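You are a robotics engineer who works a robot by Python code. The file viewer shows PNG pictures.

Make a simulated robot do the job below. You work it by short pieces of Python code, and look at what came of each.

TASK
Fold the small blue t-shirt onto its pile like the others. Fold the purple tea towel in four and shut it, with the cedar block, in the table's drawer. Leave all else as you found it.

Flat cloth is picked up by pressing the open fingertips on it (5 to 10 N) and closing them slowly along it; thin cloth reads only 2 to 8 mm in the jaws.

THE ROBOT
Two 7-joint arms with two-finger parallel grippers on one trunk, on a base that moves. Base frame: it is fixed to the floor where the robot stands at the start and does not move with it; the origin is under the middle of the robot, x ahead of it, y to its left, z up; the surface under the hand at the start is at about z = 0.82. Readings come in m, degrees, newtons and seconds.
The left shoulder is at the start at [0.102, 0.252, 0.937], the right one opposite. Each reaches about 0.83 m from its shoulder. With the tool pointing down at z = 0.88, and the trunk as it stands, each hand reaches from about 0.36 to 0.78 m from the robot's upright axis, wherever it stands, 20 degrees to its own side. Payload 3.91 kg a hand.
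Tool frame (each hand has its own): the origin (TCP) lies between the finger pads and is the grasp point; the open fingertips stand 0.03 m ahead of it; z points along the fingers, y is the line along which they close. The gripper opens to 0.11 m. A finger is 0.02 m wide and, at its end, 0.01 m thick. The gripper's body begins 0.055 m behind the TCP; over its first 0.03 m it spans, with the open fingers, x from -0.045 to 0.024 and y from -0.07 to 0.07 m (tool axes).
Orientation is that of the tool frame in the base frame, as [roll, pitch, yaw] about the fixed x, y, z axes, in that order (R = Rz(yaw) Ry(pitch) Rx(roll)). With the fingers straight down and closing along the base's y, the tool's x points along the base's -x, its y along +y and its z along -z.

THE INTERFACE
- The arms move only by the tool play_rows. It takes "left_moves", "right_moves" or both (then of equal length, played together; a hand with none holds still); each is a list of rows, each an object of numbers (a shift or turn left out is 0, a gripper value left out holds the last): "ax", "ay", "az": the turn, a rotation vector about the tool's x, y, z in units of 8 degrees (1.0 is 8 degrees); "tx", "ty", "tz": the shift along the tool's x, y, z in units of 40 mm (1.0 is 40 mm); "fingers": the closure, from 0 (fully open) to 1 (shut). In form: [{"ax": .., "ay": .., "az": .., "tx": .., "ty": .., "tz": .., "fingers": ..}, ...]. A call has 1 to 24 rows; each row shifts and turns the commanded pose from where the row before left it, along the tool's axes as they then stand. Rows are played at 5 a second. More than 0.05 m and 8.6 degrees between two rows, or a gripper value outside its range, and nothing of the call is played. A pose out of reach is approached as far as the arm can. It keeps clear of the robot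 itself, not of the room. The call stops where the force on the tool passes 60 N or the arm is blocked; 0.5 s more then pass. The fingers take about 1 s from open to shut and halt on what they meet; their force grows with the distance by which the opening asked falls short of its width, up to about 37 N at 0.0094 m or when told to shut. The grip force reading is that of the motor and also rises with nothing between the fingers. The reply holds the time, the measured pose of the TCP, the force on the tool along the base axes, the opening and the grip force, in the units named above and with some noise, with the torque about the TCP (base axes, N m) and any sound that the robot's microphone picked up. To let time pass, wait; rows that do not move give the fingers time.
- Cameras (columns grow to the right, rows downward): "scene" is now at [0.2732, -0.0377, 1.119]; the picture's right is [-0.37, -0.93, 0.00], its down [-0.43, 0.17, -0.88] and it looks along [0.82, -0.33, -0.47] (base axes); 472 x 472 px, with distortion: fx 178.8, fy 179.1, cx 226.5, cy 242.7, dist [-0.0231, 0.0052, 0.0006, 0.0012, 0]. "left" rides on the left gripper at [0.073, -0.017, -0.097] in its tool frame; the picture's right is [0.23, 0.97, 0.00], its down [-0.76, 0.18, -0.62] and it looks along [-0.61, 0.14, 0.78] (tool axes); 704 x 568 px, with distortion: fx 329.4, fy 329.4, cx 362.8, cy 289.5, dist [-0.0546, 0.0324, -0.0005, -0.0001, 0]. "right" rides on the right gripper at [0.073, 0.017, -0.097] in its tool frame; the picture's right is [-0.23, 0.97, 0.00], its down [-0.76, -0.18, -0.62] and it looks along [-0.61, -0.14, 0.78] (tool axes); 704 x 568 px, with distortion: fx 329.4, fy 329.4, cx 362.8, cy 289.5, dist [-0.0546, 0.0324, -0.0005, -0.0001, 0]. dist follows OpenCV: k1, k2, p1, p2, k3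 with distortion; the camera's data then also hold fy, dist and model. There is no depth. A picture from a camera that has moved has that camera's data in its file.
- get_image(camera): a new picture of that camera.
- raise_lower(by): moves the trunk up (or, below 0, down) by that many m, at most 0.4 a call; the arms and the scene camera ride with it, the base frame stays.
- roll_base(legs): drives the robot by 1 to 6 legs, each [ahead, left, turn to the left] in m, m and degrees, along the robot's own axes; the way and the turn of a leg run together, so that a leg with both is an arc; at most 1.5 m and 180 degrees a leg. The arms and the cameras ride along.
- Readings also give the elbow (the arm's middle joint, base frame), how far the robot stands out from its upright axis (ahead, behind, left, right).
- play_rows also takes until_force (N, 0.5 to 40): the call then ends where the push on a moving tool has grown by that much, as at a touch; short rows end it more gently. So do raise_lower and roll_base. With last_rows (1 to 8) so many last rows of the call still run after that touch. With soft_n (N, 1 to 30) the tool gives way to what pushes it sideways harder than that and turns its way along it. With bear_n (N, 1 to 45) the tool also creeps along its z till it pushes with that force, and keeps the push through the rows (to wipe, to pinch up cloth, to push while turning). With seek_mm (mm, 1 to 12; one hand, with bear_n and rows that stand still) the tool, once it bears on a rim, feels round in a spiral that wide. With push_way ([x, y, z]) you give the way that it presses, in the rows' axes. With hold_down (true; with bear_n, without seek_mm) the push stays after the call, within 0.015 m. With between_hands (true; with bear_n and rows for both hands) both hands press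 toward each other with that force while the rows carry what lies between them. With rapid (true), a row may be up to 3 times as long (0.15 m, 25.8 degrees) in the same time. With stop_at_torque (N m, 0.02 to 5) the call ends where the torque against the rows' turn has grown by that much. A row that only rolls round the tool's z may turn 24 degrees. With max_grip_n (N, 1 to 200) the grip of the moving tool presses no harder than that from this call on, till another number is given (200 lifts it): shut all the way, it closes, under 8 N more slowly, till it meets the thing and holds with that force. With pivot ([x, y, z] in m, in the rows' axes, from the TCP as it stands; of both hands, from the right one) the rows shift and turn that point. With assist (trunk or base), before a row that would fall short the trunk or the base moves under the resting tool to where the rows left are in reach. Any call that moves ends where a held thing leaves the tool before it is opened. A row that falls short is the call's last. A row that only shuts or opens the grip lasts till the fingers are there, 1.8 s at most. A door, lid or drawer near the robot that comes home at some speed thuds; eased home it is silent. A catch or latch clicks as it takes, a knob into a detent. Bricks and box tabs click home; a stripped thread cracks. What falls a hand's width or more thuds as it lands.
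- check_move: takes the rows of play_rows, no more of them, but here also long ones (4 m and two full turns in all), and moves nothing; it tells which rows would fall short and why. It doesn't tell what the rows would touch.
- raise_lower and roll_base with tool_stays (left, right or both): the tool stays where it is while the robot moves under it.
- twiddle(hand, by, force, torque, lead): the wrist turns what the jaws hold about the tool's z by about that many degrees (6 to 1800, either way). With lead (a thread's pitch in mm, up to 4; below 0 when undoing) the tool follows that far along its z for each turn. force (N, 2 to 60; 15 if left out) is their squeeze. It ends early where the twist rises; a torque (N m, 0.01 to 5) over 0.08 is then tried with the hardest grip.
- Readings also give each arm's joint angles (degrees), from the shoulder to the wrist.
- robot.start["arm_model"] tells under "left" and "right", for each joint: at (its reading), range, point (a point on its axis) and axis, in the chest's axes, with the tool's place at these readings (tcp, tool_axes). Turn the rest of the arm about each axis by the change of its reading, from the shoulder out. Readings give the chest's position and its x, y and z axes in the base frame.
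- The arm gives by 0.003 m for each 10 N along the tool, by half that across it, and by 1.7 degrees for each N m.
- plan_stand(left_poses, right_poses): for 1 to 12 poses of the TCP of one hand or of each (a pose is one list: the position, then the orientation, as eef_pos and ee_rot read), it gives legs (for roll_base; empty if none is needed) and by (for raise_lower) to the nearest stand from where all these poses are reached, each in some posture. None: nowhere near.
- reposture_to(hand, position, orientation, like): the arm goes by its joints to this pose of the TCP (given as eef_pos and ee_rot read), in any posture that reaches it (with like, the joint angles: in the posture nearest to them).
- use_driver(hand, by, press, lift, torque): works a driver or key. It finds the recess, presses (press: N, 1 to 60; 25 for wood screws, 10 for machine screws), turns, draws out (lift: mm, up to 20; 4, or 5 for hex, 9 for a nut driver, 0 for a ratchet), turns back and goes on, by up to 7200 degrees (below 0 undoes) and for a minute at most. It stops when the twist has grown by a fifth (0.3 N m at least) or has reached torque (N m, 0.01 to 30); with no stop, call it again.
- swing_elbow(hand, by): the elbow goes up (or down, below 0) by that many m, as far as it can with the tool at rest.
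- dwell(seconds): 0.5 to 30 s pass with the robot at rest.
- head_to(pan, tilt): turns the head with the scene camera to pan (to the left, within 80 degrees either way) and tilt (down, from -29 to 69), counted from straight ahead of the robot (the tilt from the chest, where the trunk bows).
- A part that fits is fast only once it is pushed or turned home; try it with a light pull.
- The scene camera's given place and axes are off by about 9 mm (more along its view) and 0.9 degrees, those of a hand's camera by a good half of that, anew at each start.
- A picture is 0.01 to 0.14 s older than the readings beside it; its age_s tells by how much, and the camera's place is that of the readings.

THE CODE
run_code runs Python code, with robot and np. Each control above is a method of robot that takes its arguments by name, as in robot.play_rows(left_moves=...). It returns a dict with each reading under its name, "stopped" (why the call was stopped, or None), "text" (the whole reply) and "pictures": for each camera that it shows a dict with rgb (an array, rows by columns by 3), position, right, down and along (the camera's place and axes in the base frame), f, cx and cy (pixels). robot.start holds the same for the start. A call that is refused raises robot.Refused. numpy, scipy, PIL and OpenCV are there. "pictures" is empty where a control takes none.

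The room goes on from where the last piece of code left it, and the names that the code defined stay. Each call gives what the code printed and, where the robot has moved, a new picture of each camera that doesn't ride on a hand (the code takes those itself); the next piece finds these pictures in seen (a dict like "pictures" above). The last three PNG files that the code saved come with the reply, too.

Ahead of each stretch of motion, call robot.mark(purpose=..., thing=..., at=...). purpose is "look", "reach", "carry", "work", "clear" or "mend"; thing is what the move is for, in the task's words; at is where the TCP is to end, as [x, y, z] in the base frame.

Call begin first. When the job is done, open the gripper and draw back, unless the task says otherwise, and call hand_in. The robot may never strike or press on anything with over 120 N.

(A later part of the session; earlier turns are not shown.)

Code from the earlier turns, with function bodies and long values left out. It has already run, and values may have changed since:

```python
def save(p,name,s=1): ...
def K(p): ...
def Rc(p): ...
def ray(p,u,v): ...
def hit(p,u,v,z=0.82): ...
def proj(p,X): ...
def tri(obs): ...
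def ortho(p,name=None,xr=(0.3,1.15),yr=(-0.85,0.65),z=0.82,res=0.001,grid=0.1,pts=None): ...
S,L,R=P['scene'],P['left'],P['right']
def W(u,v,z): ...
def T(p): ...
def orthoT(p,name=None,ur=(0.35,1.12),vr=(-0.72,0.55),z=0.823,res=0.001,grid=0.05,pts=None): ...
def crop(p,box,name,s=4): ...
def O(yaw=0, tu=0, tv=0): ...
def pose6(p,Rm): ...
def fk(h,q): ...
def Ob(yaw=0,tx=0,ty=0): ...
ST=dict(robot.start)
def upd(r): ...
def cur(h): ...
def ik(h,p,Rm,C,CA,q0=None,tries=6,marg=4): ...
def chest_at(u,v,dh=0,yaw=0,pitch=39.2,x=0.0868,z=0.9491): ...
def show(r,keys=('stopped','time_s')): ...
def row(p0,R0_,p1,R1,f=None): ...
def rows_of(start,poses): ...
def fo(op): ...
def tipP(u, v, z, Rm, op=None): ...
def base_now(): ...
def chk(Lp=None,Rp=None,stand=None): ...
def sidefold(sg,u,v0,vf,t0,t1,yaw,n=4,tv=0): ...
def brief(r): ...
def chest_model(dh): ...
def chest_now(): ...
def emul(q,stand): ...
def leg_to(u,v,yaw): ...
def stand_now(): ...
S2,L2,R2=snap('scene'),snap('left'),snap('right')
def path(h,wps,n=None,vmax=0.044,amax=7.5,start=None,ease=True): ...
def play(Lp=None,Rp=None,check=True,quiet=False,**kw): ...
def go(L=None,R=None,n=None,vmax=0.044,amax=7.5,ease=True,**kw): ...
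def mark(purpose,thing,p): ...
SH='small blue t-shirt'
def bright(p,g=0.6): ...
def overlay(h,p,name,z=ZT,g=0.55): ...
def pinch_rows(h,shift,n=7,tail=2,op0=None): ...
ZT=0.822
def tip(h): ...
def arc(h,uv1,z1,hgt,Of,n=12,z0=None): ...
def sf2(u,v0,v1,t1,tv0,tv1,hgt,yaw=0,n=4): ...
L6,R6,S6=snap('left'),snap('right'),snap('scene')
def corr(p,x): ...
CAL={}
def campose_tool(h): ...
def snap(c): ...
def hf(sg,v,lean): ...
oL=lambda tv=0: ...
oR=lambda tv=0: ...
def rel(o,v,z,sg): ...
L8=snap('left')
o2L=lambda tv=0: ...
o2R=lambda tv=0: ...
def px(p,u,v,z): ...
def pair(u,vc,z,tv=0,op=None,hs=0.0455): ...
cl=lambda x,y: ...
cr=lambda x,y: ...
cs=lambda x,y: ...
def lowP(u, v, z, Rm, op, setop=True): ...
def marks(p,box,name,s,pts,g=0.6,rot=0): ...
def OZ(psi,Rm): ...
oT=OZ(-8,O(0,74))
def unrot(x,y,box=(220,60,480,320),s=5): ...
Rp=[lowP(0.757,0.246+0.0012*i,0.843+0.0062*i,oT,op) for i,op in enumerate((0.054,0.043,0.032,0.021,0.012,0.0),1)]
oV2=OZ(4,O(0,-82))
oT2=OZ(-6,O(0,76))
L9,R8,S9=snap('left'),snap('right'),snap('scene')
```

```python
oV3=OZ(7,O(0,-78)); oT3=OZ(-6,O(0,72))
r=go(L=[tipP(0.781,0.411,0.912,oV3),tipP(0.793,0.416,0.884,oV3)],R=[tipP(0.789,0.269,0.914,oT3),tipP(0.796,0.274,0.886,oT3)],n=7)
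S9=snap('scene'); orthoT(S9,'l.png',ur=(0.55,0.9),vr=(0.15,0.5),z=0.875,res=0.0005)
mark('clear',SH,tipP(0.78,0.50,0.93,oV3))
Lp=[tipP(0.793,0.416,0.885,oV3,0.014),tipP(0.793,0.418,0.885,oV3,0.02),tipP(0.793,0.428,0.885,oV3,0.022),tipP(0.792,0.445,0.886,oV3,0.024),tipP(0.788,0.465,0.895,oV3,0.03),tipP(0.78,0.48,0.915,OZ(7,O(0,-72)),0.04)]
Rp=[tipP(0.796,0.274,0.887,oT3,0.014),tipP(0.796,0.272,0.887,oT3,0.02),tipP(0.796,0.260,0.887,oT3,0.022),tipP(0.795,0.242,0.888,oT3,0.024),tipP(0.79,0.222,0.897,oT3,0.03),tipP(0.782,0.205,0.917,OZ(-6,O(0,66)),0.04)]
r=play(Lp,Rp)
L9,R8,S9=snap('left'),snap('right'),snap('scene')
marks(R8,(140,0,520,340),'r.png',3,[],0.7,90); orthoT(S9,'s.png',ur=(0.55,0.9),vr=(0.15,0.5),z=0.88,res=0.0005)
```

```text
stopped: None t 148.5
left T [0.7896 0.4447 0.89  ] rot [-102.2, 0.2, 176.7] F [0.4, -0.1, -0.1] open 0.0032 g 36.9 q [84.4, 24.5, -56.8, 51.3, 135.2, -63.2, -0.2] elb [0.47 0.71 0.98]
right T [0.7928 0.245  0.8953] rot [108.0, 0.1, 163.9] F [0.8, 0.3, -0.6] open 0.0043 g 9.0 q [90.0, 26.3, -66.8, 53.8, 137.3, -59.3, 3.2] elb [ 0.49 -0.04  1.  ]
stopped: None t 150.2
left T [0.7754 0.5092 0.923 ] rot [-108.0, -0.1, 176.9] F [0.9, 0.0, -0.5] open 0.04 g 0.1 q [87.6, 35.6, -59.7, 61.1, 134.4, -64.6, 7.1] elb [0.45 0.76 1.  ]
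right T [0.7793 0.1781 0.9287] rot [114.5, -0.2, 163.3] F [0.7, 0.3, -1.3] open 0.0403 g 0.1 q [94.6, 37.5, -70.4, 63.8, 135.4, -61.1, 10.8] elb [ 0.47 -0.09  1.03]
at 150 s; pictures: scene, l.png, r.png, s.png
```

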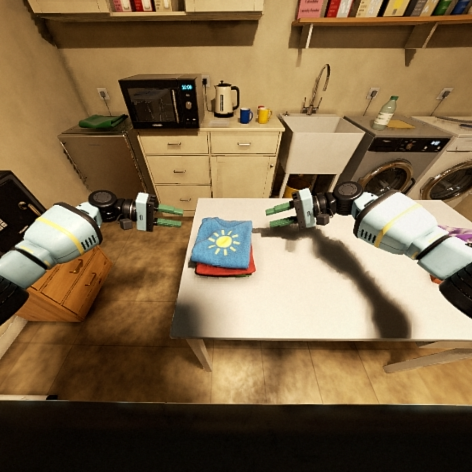

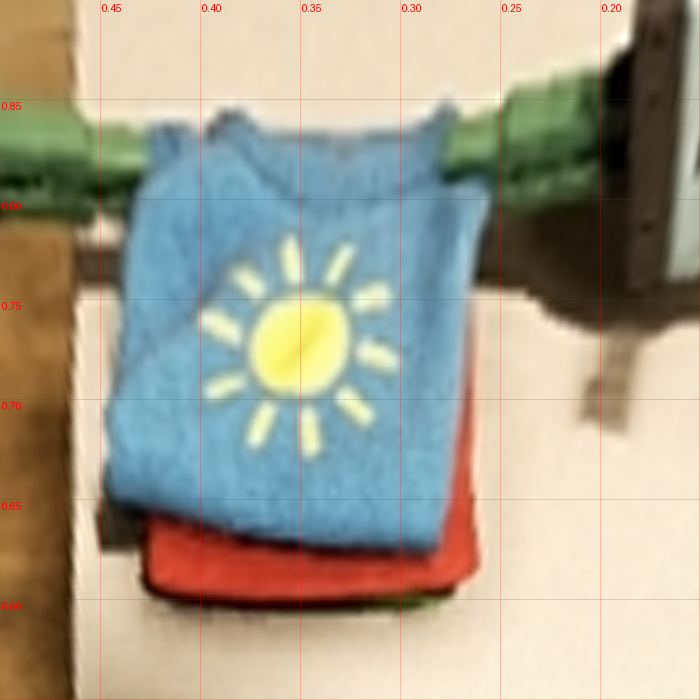

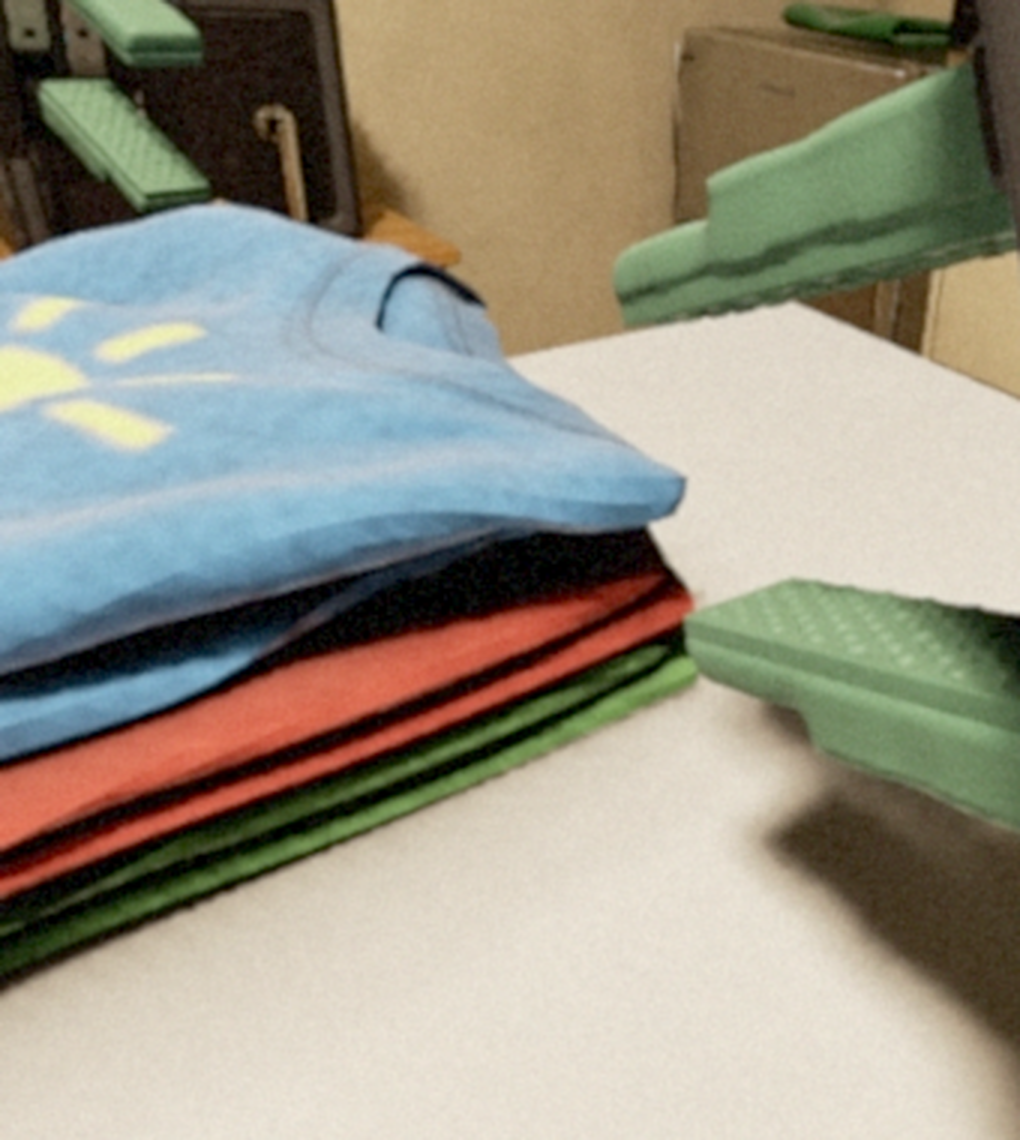

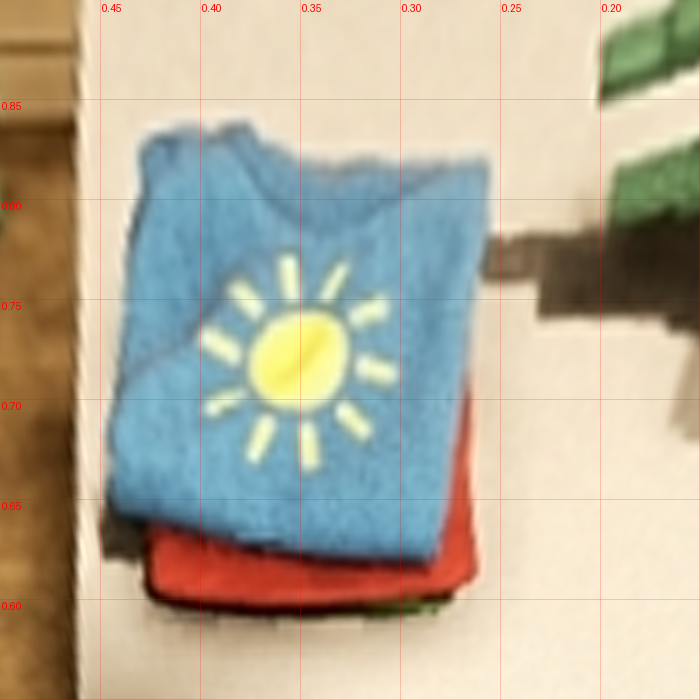

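```python
pts=[(u,0.425,z,(255,255,0) if abs(z-0.88)>1e-4 else (255,0,255)) for u in(0.70,0.72,0.74,0.76,0.78,0.80,0.82) for z in(0.86,0.88,0.90,0.92)]
marks(L9,(250,0,620,360),'l.png',4,pts,0.6,-90)
```

```text
at 150 s; pictures: l.png
```

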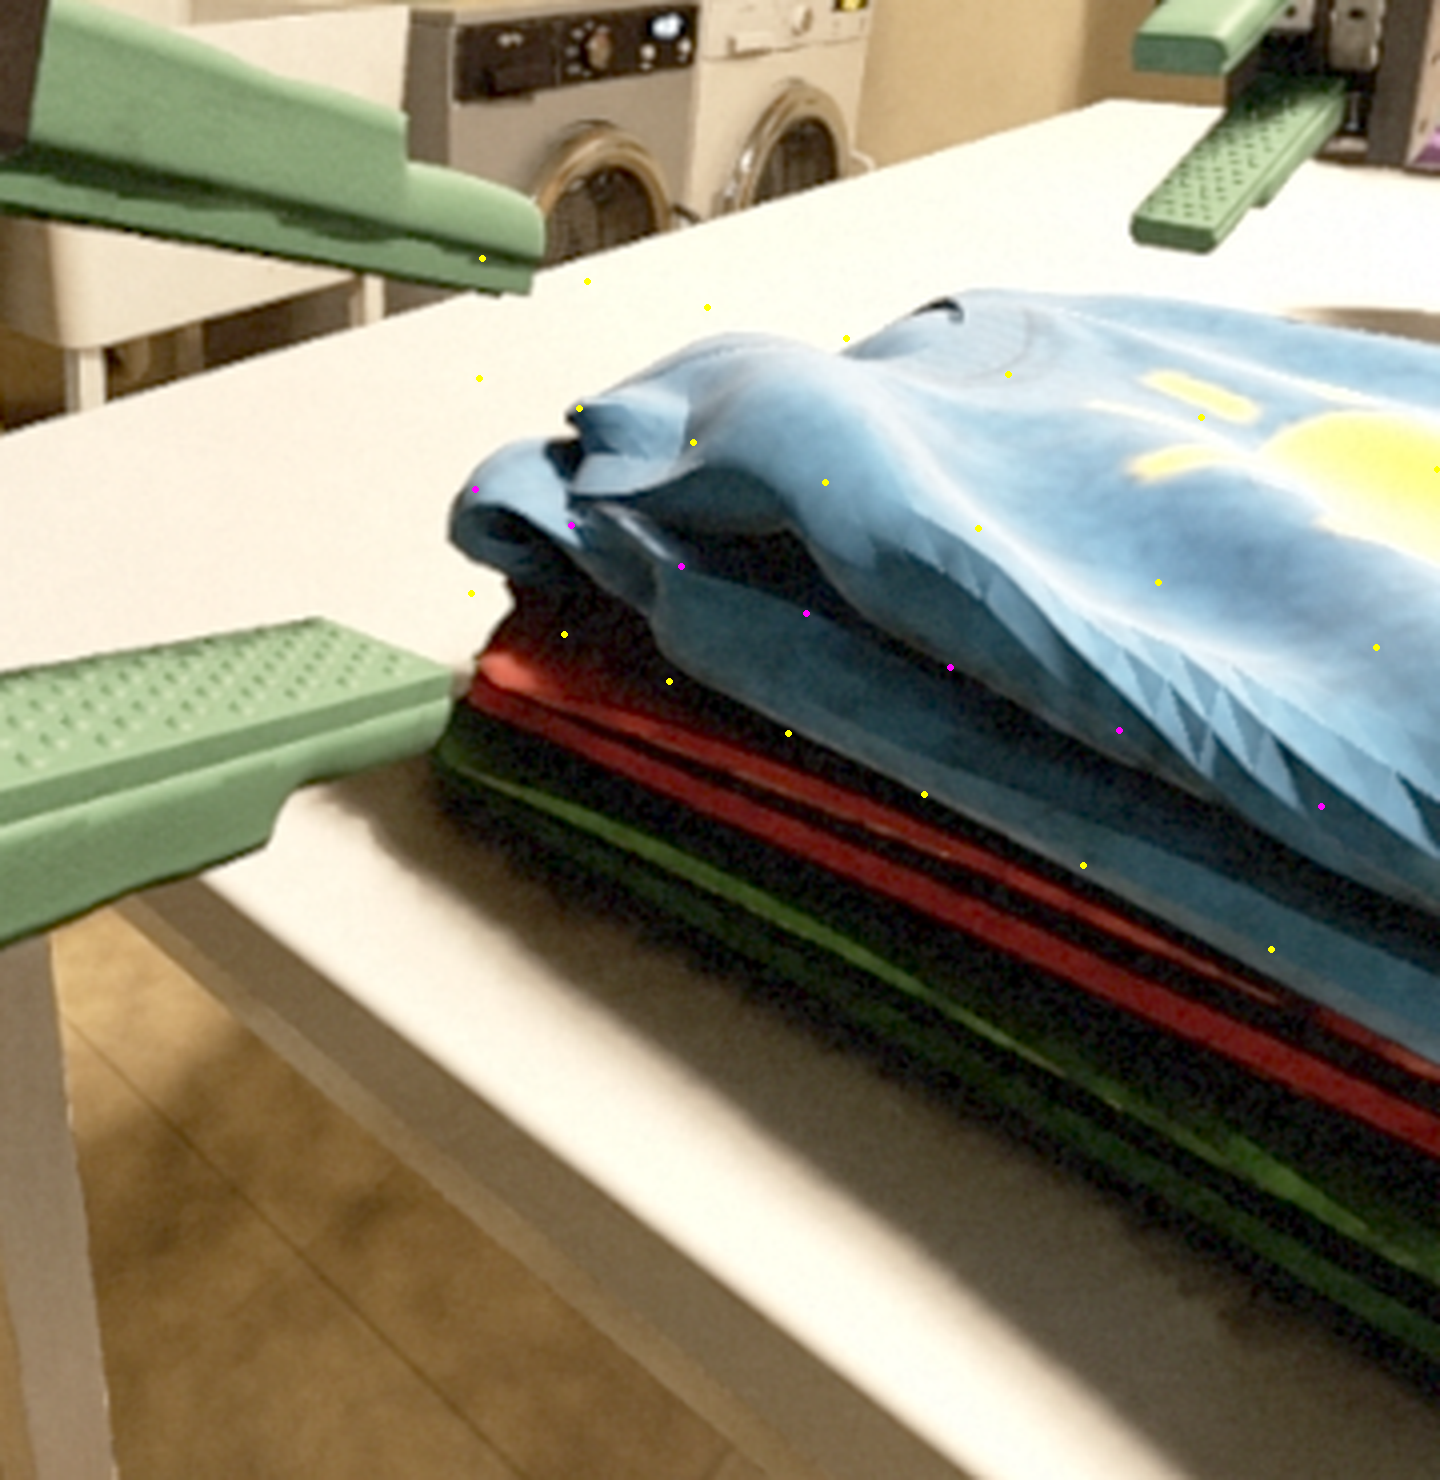

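```python
pL=O(-90,-28); pR=O(90,28)
mark('work',SH,tipP(0.745,0.398,0.88,pL))
r=go(L=[tipP(0.755,0.45,0.945,O(-45,-50),0.045),tipP(0.732,0.40,0.915,pL,0.05),tipP(0.742,0.398,0.886,pL,0.05)],
     R=[tipP(0.755,0.245,0.945,O(45,50),0.05),tipP(0.738,0.322,0.915,pR,0.06),tipP(0.742,0.325,0.888,pR,0.06)],quiet=True)
r=robot.play_rows(left_moves=[{}]*5,right_moves=[{}]*5,bear_n=5); show(r); print(tip('left'),tip('right'))
mark('clear',SH,tipP(0.70,0.46,1.0,pL))
r=go(L=[tipP(0.742,0.405,0.915,pL),tipP(0.70,0.47,1.0,O(-70,-12))],R=[tipP(0.742,0.318,0.915,pR),tipP(0.70,0.21,1.0,O(70,12))])
L9,R8,S9=snap('left'),snap('right'),snap('scene'); save(L9,'l.png',1.5); save(R8,'r.png',1.5)
orthoT(S9,'s.png',ur=(0.55,0.9),vr=(0.15,0.5),z=0.88,res=0.0005)
```

```text
stopped: None t 155.1
left T [0.7426 0.4073 0.9048] rot [179.8, 28.1, 79.4] F [0.4, -0.1, 0.7] open 0.049 g 0.1 q [102.1, 23.3, -74.7, 71.8, 93.9, -74.2, -46.6] elb [0.51 0.7  1.06]
right T [0.7419 0.3157 0.906 ] rot [179.6, 28.2, -100.5] F [0.1, -0.1, 2.0] open 0.0601 g 0.0 q [106.9, 18.9, -83.0, 69.4, 98.8, -68.8, -43.1] elb [0.53 0.01 1.08]
left_mean force [0.08, -0.1, 0.31]
right_mean force [0.26, 0.18, 0.28]
[0.7426221  0.39320895 0.87833636] [0.7417113  0.32988965 0.87956154]
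stopped: None t 157.0
left T [0.7006 0.4755 1.0291] rot [-175.8, 11.3, 100.2] F [0.1, -0.5, -0.4] open 0.049 g 0.0 q [117.6, 31.0, -76.0, 85.0, 96.2, -94.3, -15.2] elb [0.5  0.74 1.14]
right T [0.7001 0.2037 1.0292] rot [176.2, 11.4, -120.7] F [-0.1, 0.7, -0.8] open 0.0601 g 0.0 q [123.0, 32.5, -84.2, 86.5, 100.8, -89.1, -14.5] elb [ 0.5  -0.07  1.16]
at 157 s; pictures: scene, l.png, r.png, s.png
```

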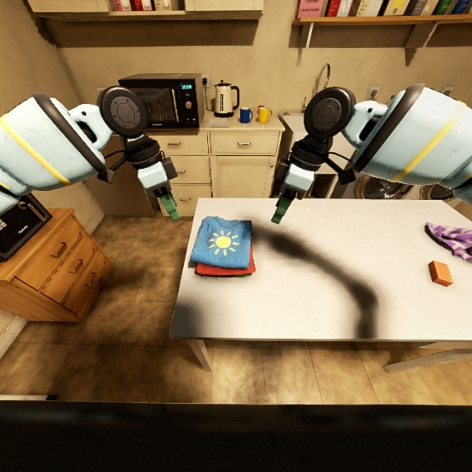

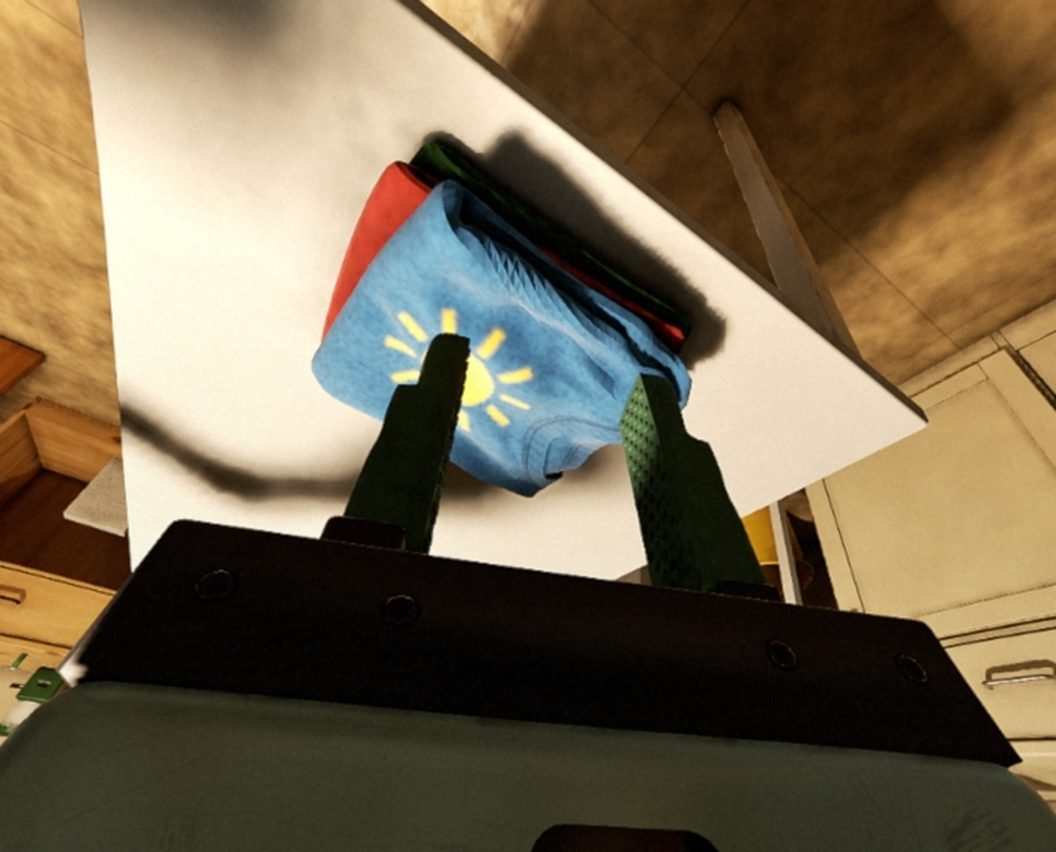

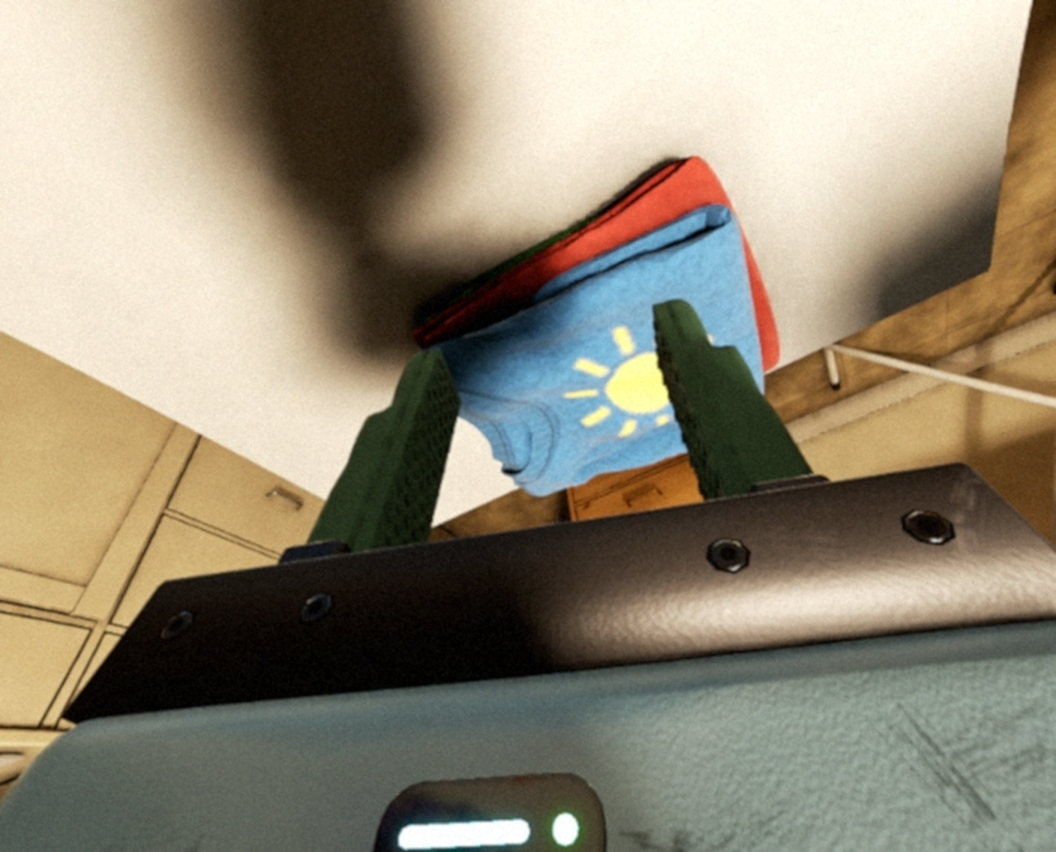

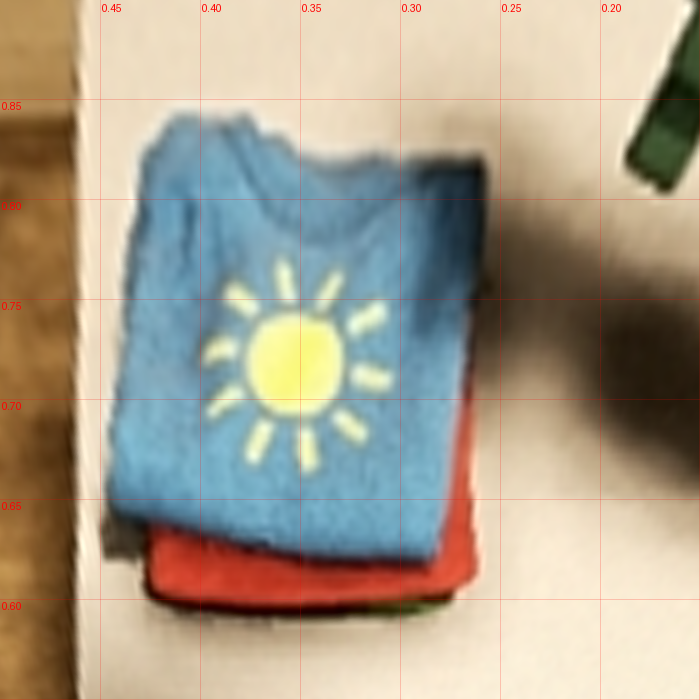

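```python
R6c=corr(R6,CAL['right'])
for z in(0.0,0.4,0.6,0.75): print(z,np.round(T(hit(R6c,166,279,z)),2),np.round(T(hit(R6c,5,290,z)),2))
print('floor',np.round(T(hit(R6c,140,370,0)),2))
print([np.round(T(x[0]),2) for x in [tri([(R6c,166,279),(L8,168/1.3,411/1.3)])]])
orthoT(corr(R2,CAL['right']),'l.png',ur=(0.6,0.95),vr=(-0.7,-0.35),z=0.845,res=0.0005)
orthoT(R6c,'r.png',ur=(0.6,0.95),vr=(-0.7,-0.35),z=0.845,res=0.0005)
```

```text
0.0 [-0.32 -1.36  0.  ] [-0.94 -1.32  0.  ]
0.4 [-0.06 -1.    0.4 ] [-0.44 -0.97  0.4 ]
0.6 [ 0.08 -0.81  0.6 ] [-0.2 -0.8  0.6]
0.75 [ 0.18 -0.68  0.75] [-0.01 -0.66  0.75]
floor [-0.78 -2.04  0.  ]
[array([ 0.48, -0.15,  1.12])]
at 157 s; pictures: l.png, r.png
```

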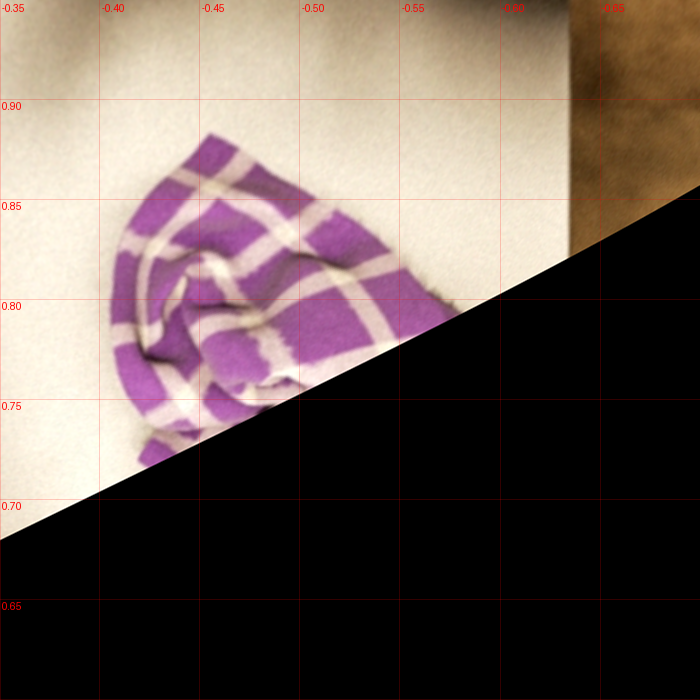

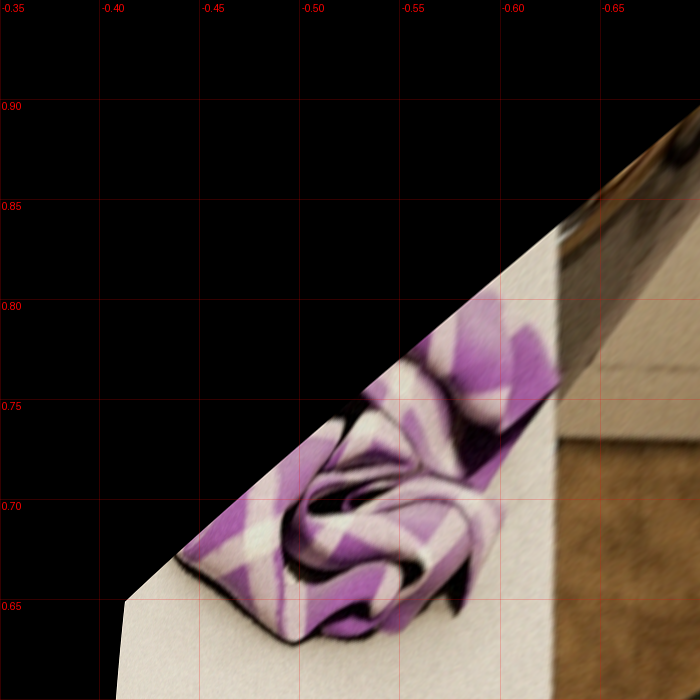

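```python
X=tri([(R6c,166,279),(L9,45/1.5,353/1.5)]); print(np.round(T(X[0]),2),X[1])
for z in(0.4,0.6,0.75): print(z,np.round(T(hit(L9,45/1.5,353/1.5,z)),2))
print(ST['stands out'])
```

```text
[-0.32 -1.36 -0.  ] [0.0033, 0.0033]
0.4 [ 0.04 -0.67  0.4 ]
0.6 [ 0.21 -0.32  0.6 ]
0.75 [ 0.34 -0.06  0.75]
[0.63, 0.29, 0.48, 0.47]
at 157 s; pictures: none, as the robot has not moved
```

```python
TW='purple tea towel'
mark('reach',TW,W(0.87,-0.46,0.87))
r=robot.roll_base(legs=[leg_to(0.16,-0.38,0)]); show(r); print(stand_now())
L9,R8,S9=snap('left'),snap('right'),snap('scene'); save(L9,'l.png',1.5); save(R8,'r.png',1.5); crop(S9,(200,200,340,320),'s.png',8)
```

```text
stopped: None t 163.4
left T [ 0.7291 -0.2241  1.0294] rot [-175.8, 11.3, 100.3] F [-0.1, -0.5, -0.3] open 0.049 g 0.0 q [117.6, 31.0, -76.0, 85.0, 96.2, -94.3, -15.3] elb [0.53 0.04 1.14]
right T [ 0.7294 -0.4957  1.0288] rot [176.3, 11.3, -120.4] F [0.0, 0.5, -1.0] open 0.0601 g 0.1 q [122.9, 32.4, -84.2, 86.6, 100.8, -89.1, -14.5] elb [ 0.53 -0.77  1.16]
[ 0.168 -0.363  0.8  ]
at 163 s; pictures: scene, l.png, r.png, s.png
```

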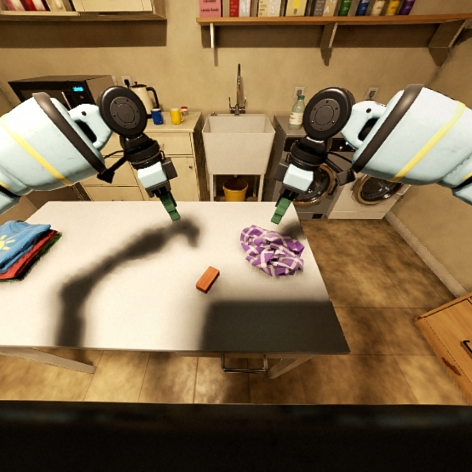

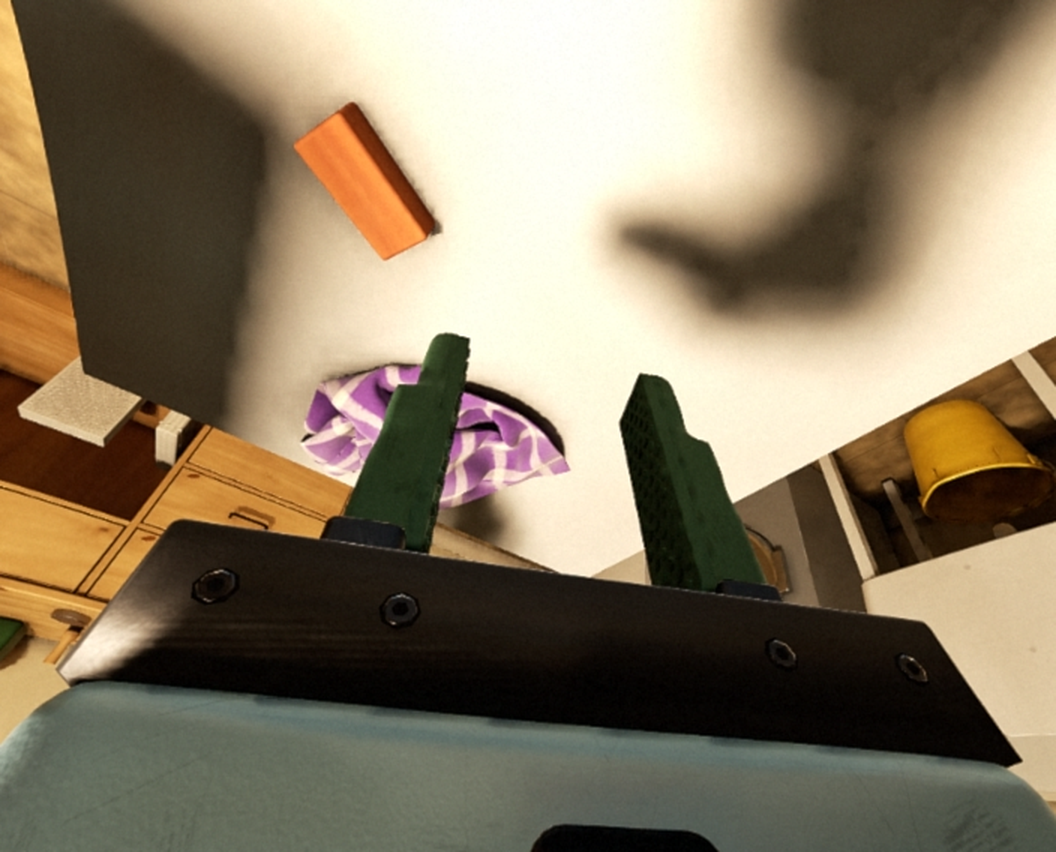

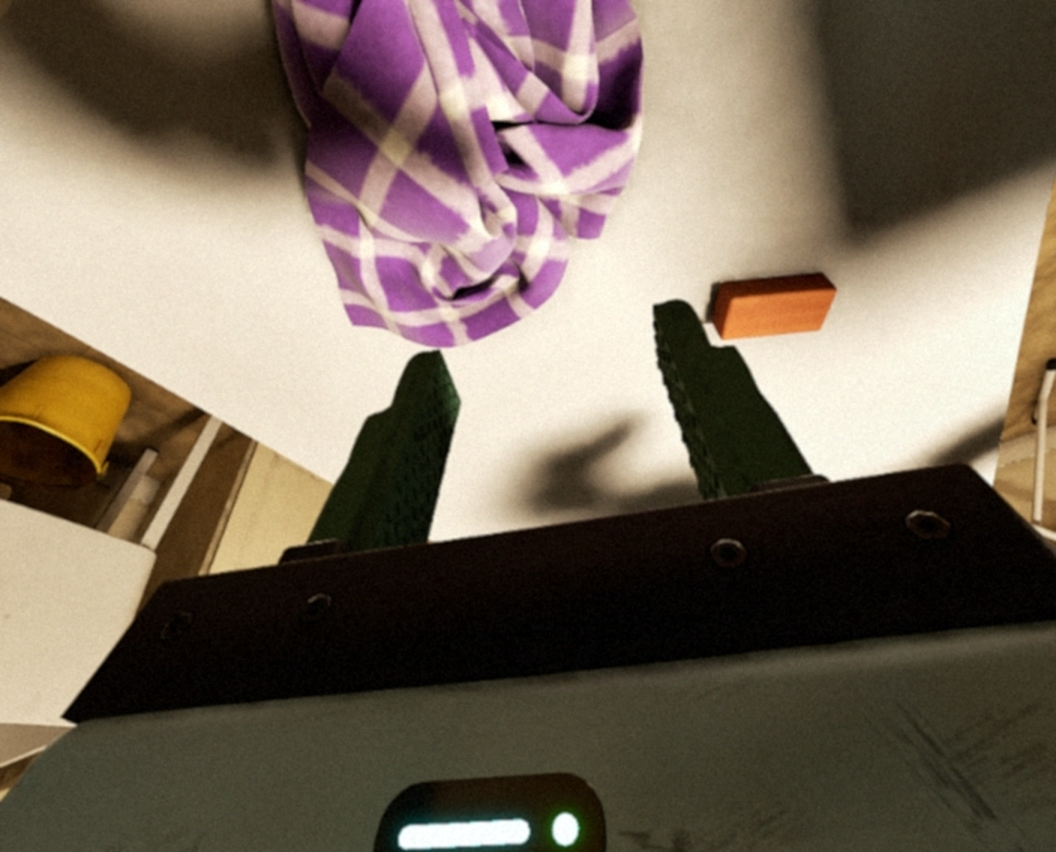

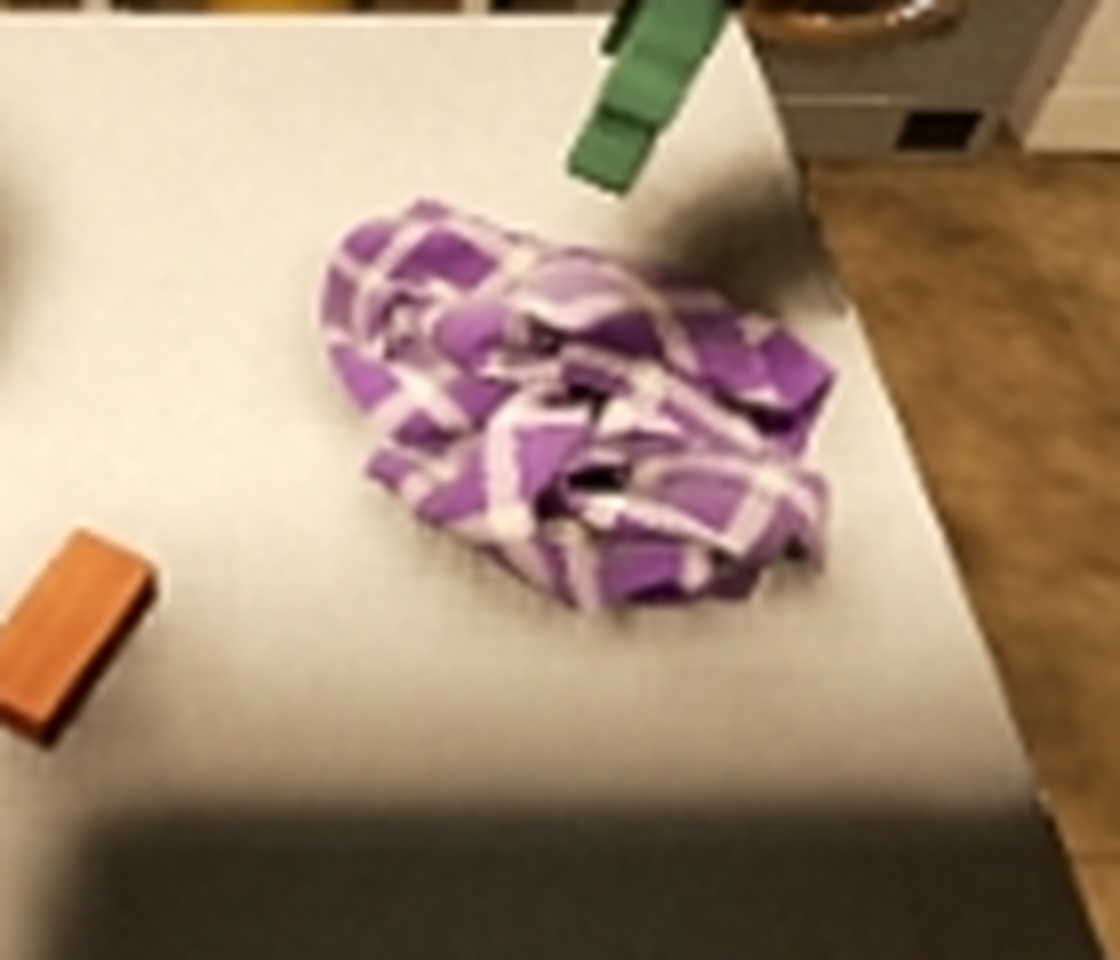

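```python
R2c=corr(R2,CAL['right']); Rc0=corr(R,CAL['right'])
def tr(*o):
    X=tri(list(o)); return np.round(T(X[0]),3),X[1]
print('corner A',tr((L9,570/1.5,469/1.5),(R8,353/1.5,326/1.5),(S9,200+428/8,200+198/8),(R2c,264,142)))
print('corner? B',tr((R8,600/1.5,238/1.5),(S9,200+365/8,200+470/8)))
print('edge mid',tr((R8,447/1.5,347/1.5),(S9,200+345/8,200+240/8)))
for nm,a in(('blk1',(352,102)),('blk2',(294,147)),('blk3',(385,260)),('blk4',(432,234))):
    print(nm,[np.round(T(hit(L9,a[0]/1.5,a[1]/1.5,z))[:2],3) for z in(0.845,0.85)])
print('blk far right top',tr((L9,385/1.5,260/1.5),(R8,727/1.5,283/1.5)),tr((L9,294/1.5,147/1.5),(R8,836/1.5,289/1.5)))
orthoT(R8,'r.png',ur=(0.6,0.95),vr=(-0.7,-0.25),z=0.845,res=0.0005)
crop(L9,(280,220,400,350),'l.png',8)
crop(S9,(180,335,360,390),'s.png',8)
```

```text
corner A (array([ 0.886, -0.459,  0.826]), [0.0019, 0.0006, 0.0019, 0.0029])
corner? B (array([ 0.717, -0.419,  0.834]), [0.0011, 0.0011])
edge mid (array([ 0.838, -0.417,  0.844]), [0.0005, 0.0005])
blk1 [array([ 0.62 , -0.268]), array([ 0.621, -0.266])]
blk2 [array([ 0.6  , -0.307]), array([ 0.601, -0.304])]
blk3 [array([ 0.663, -0.341]), array([ 0.663, -0.337])]
blk4 [array([ 0.68 , -0.308]), array([ 0.68 , -0.305])]
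blk far right top (array([ 0.663, -0.345,  0.84 ]), [0.0002, 0.0002]) (array([ 0.602, -0.304,  0.849]), [0.0011, 0.0011])
at 163 s; pictures: r.png, l.png, s.png
```

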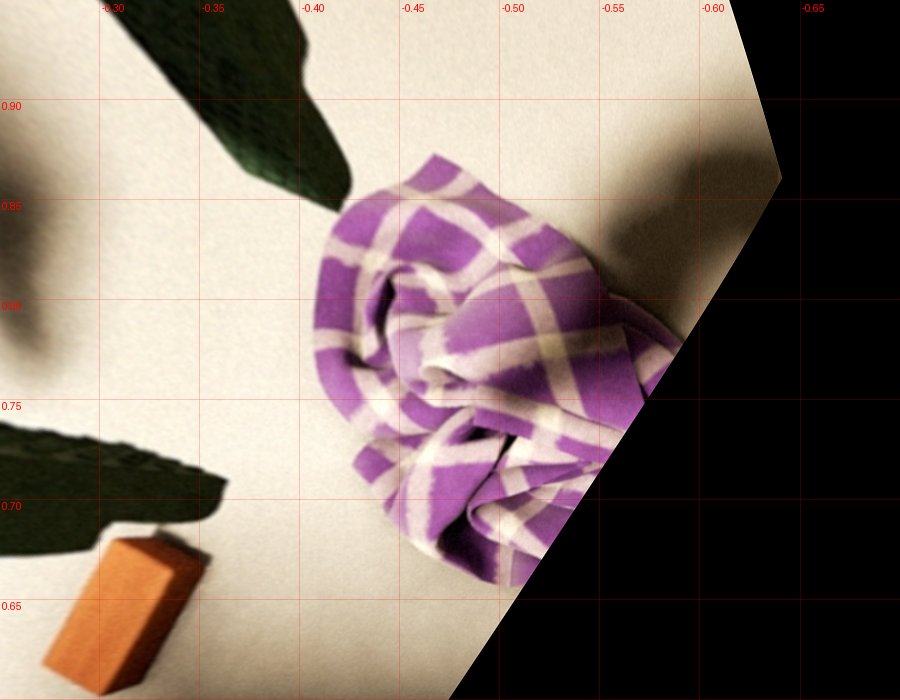

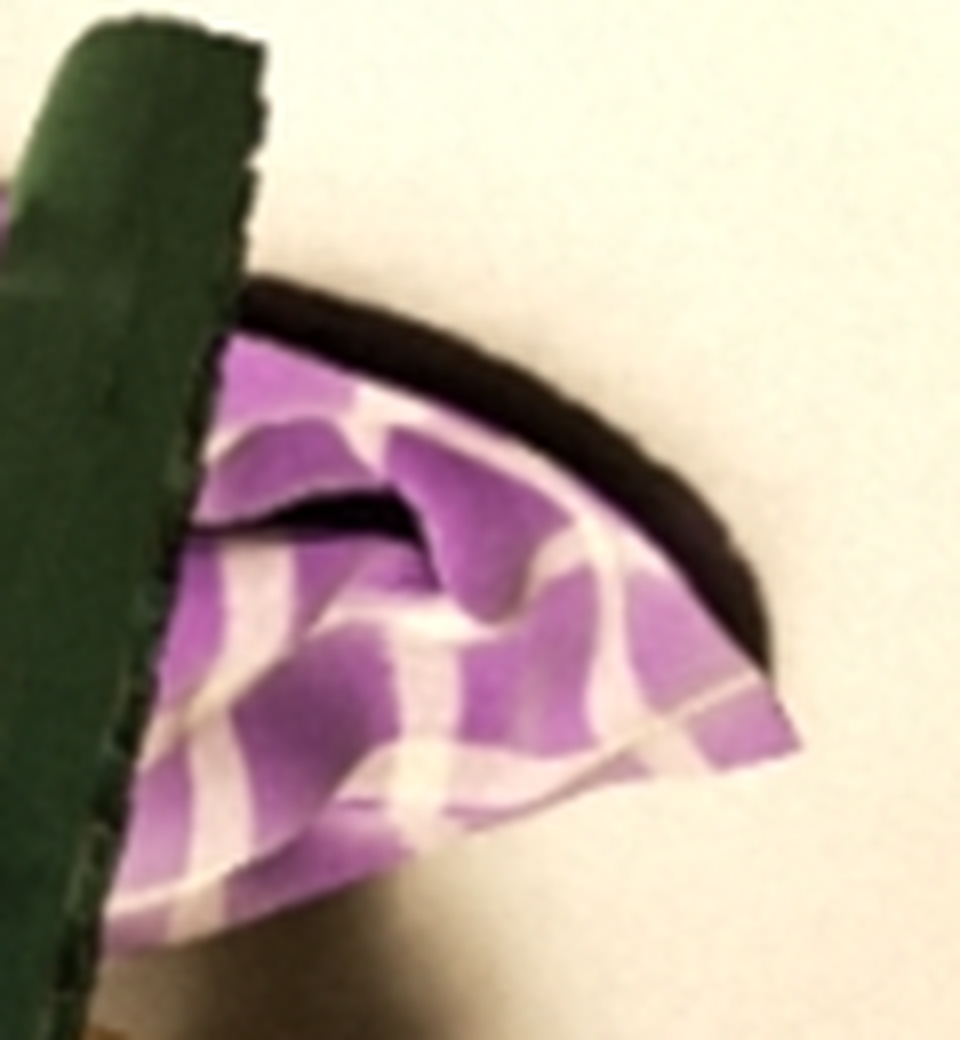

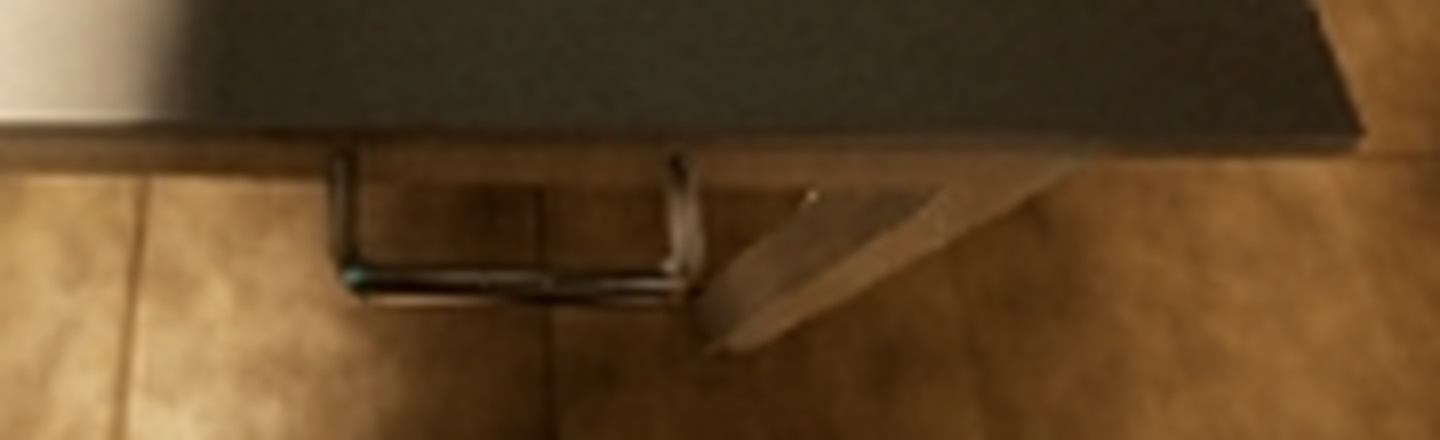

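```python
oA=O(90,14); oB=O(0,0,-12)
gR=tipP(0.866,-0.462,ZT+0.045,oA,0.03); gL=tipP(0.715,-0.425,ZT+0.075,oB,0.03)
print(brief(chk([gL,tipP(0.715,-0.44,ZT,oB)],[gR,tipP(0.866,-0.462,ZT,oA)])))
mark('reach',TW,tipP(0.866,-0.462,ZT,oA))
r=go(L=[tipP(0.71,-0.35,ZT+0.13,O(-25,-4,-8),0.035),gL],R=[tipP(0.82,-0.475,ZT+0.13,O(84,13),0.04),gR])
L9,R8,S9=snap('left'),snap('right'),snap('scene'); overlay('left',L9,'l.png',ZT+0.008,0.8);overlay('right',R8,'r.png',ZT+0.003,0.8)
```

```text
r[2|the arm is stretched|0.021,0.0]
stopped: None t 166.1
left T [ 0.7097 -0.4245  0.9257] rot [180.0, 12.1, 169.5] F [-0.1, 0.1, -0.3] open 0.0292 g 0.1 q [113.1, 0.6, -87.6, 76.5, 73.6, -88.2, 75.1] elb [ 0.56 -0.14  1.11]
right T [ 0.8659 -0.4687  0.8955] rot [179.8, 13.8, -100.6] F [0.4, 0.5, -0.7] open 0.0302 g 0.1 q [111.6, 0.2, -82.4, 18.2, 94.3, -82.8, -72.4] elb [ 0.57 -0.58  1.1 ]
at 166 s; pictures: scene, l.png, r.png
```

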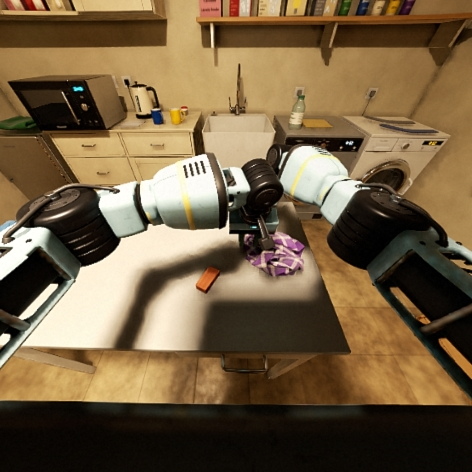

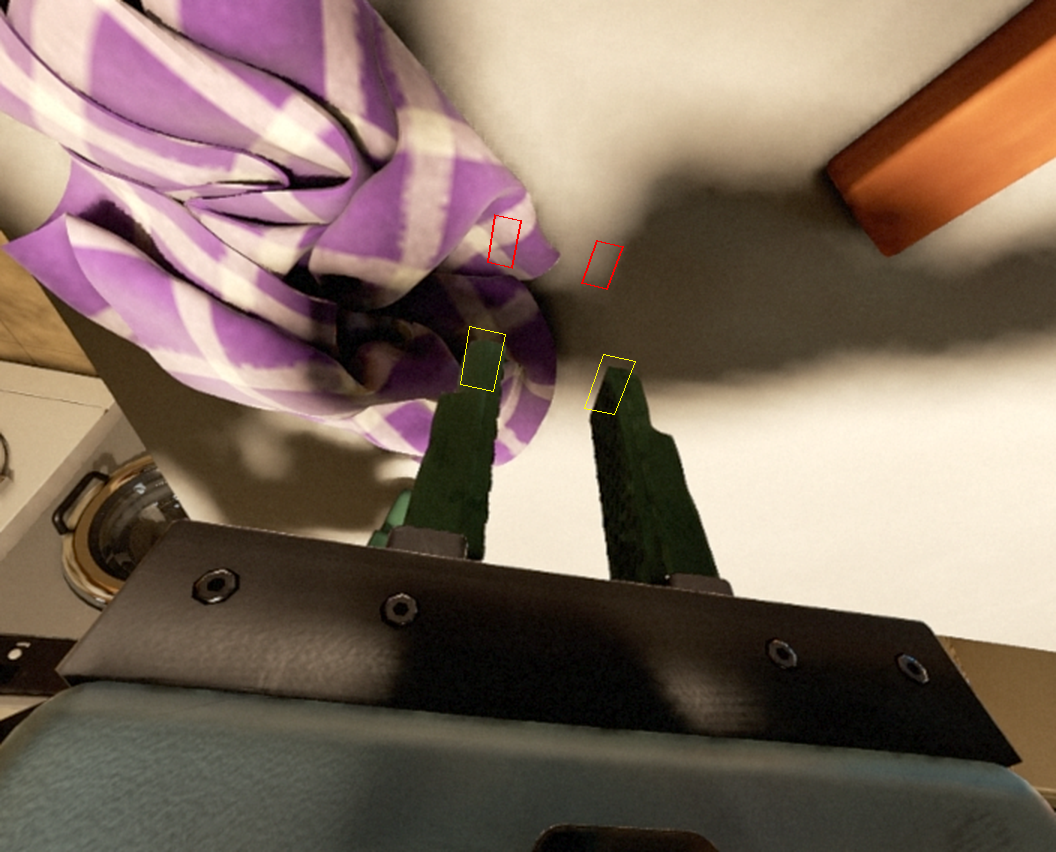

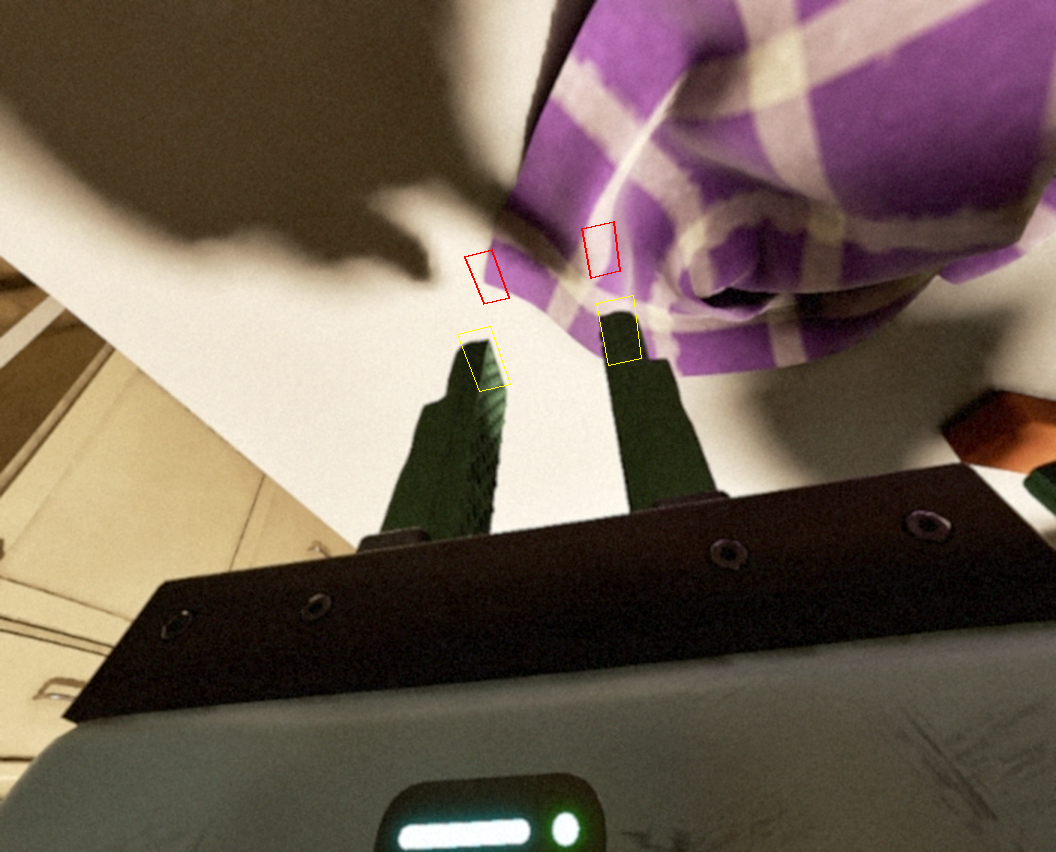

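```python
crop(bright(L9,0.8),(250,70,410,230),'l.png',7); crop(bright(L9,0.8),(0,60,260,320),'s.png',5)
print('B',tr((L9,560/1.5,257/1.5),(R8,948/1.5,282/1.5)))
S_prev=S9
print('C',tr((L9,4/1.5,247/1.5),(S9,200+835/8,200+375/8)))
```

```text
B (array([ 0.721, -0.419,  0.826]), [0.0026, 0.0026])
C (array([ 0.741, -0.604,  0.864]), [0.0015, 0.0015])
at 166 s; pictures: l.png, s.png
```

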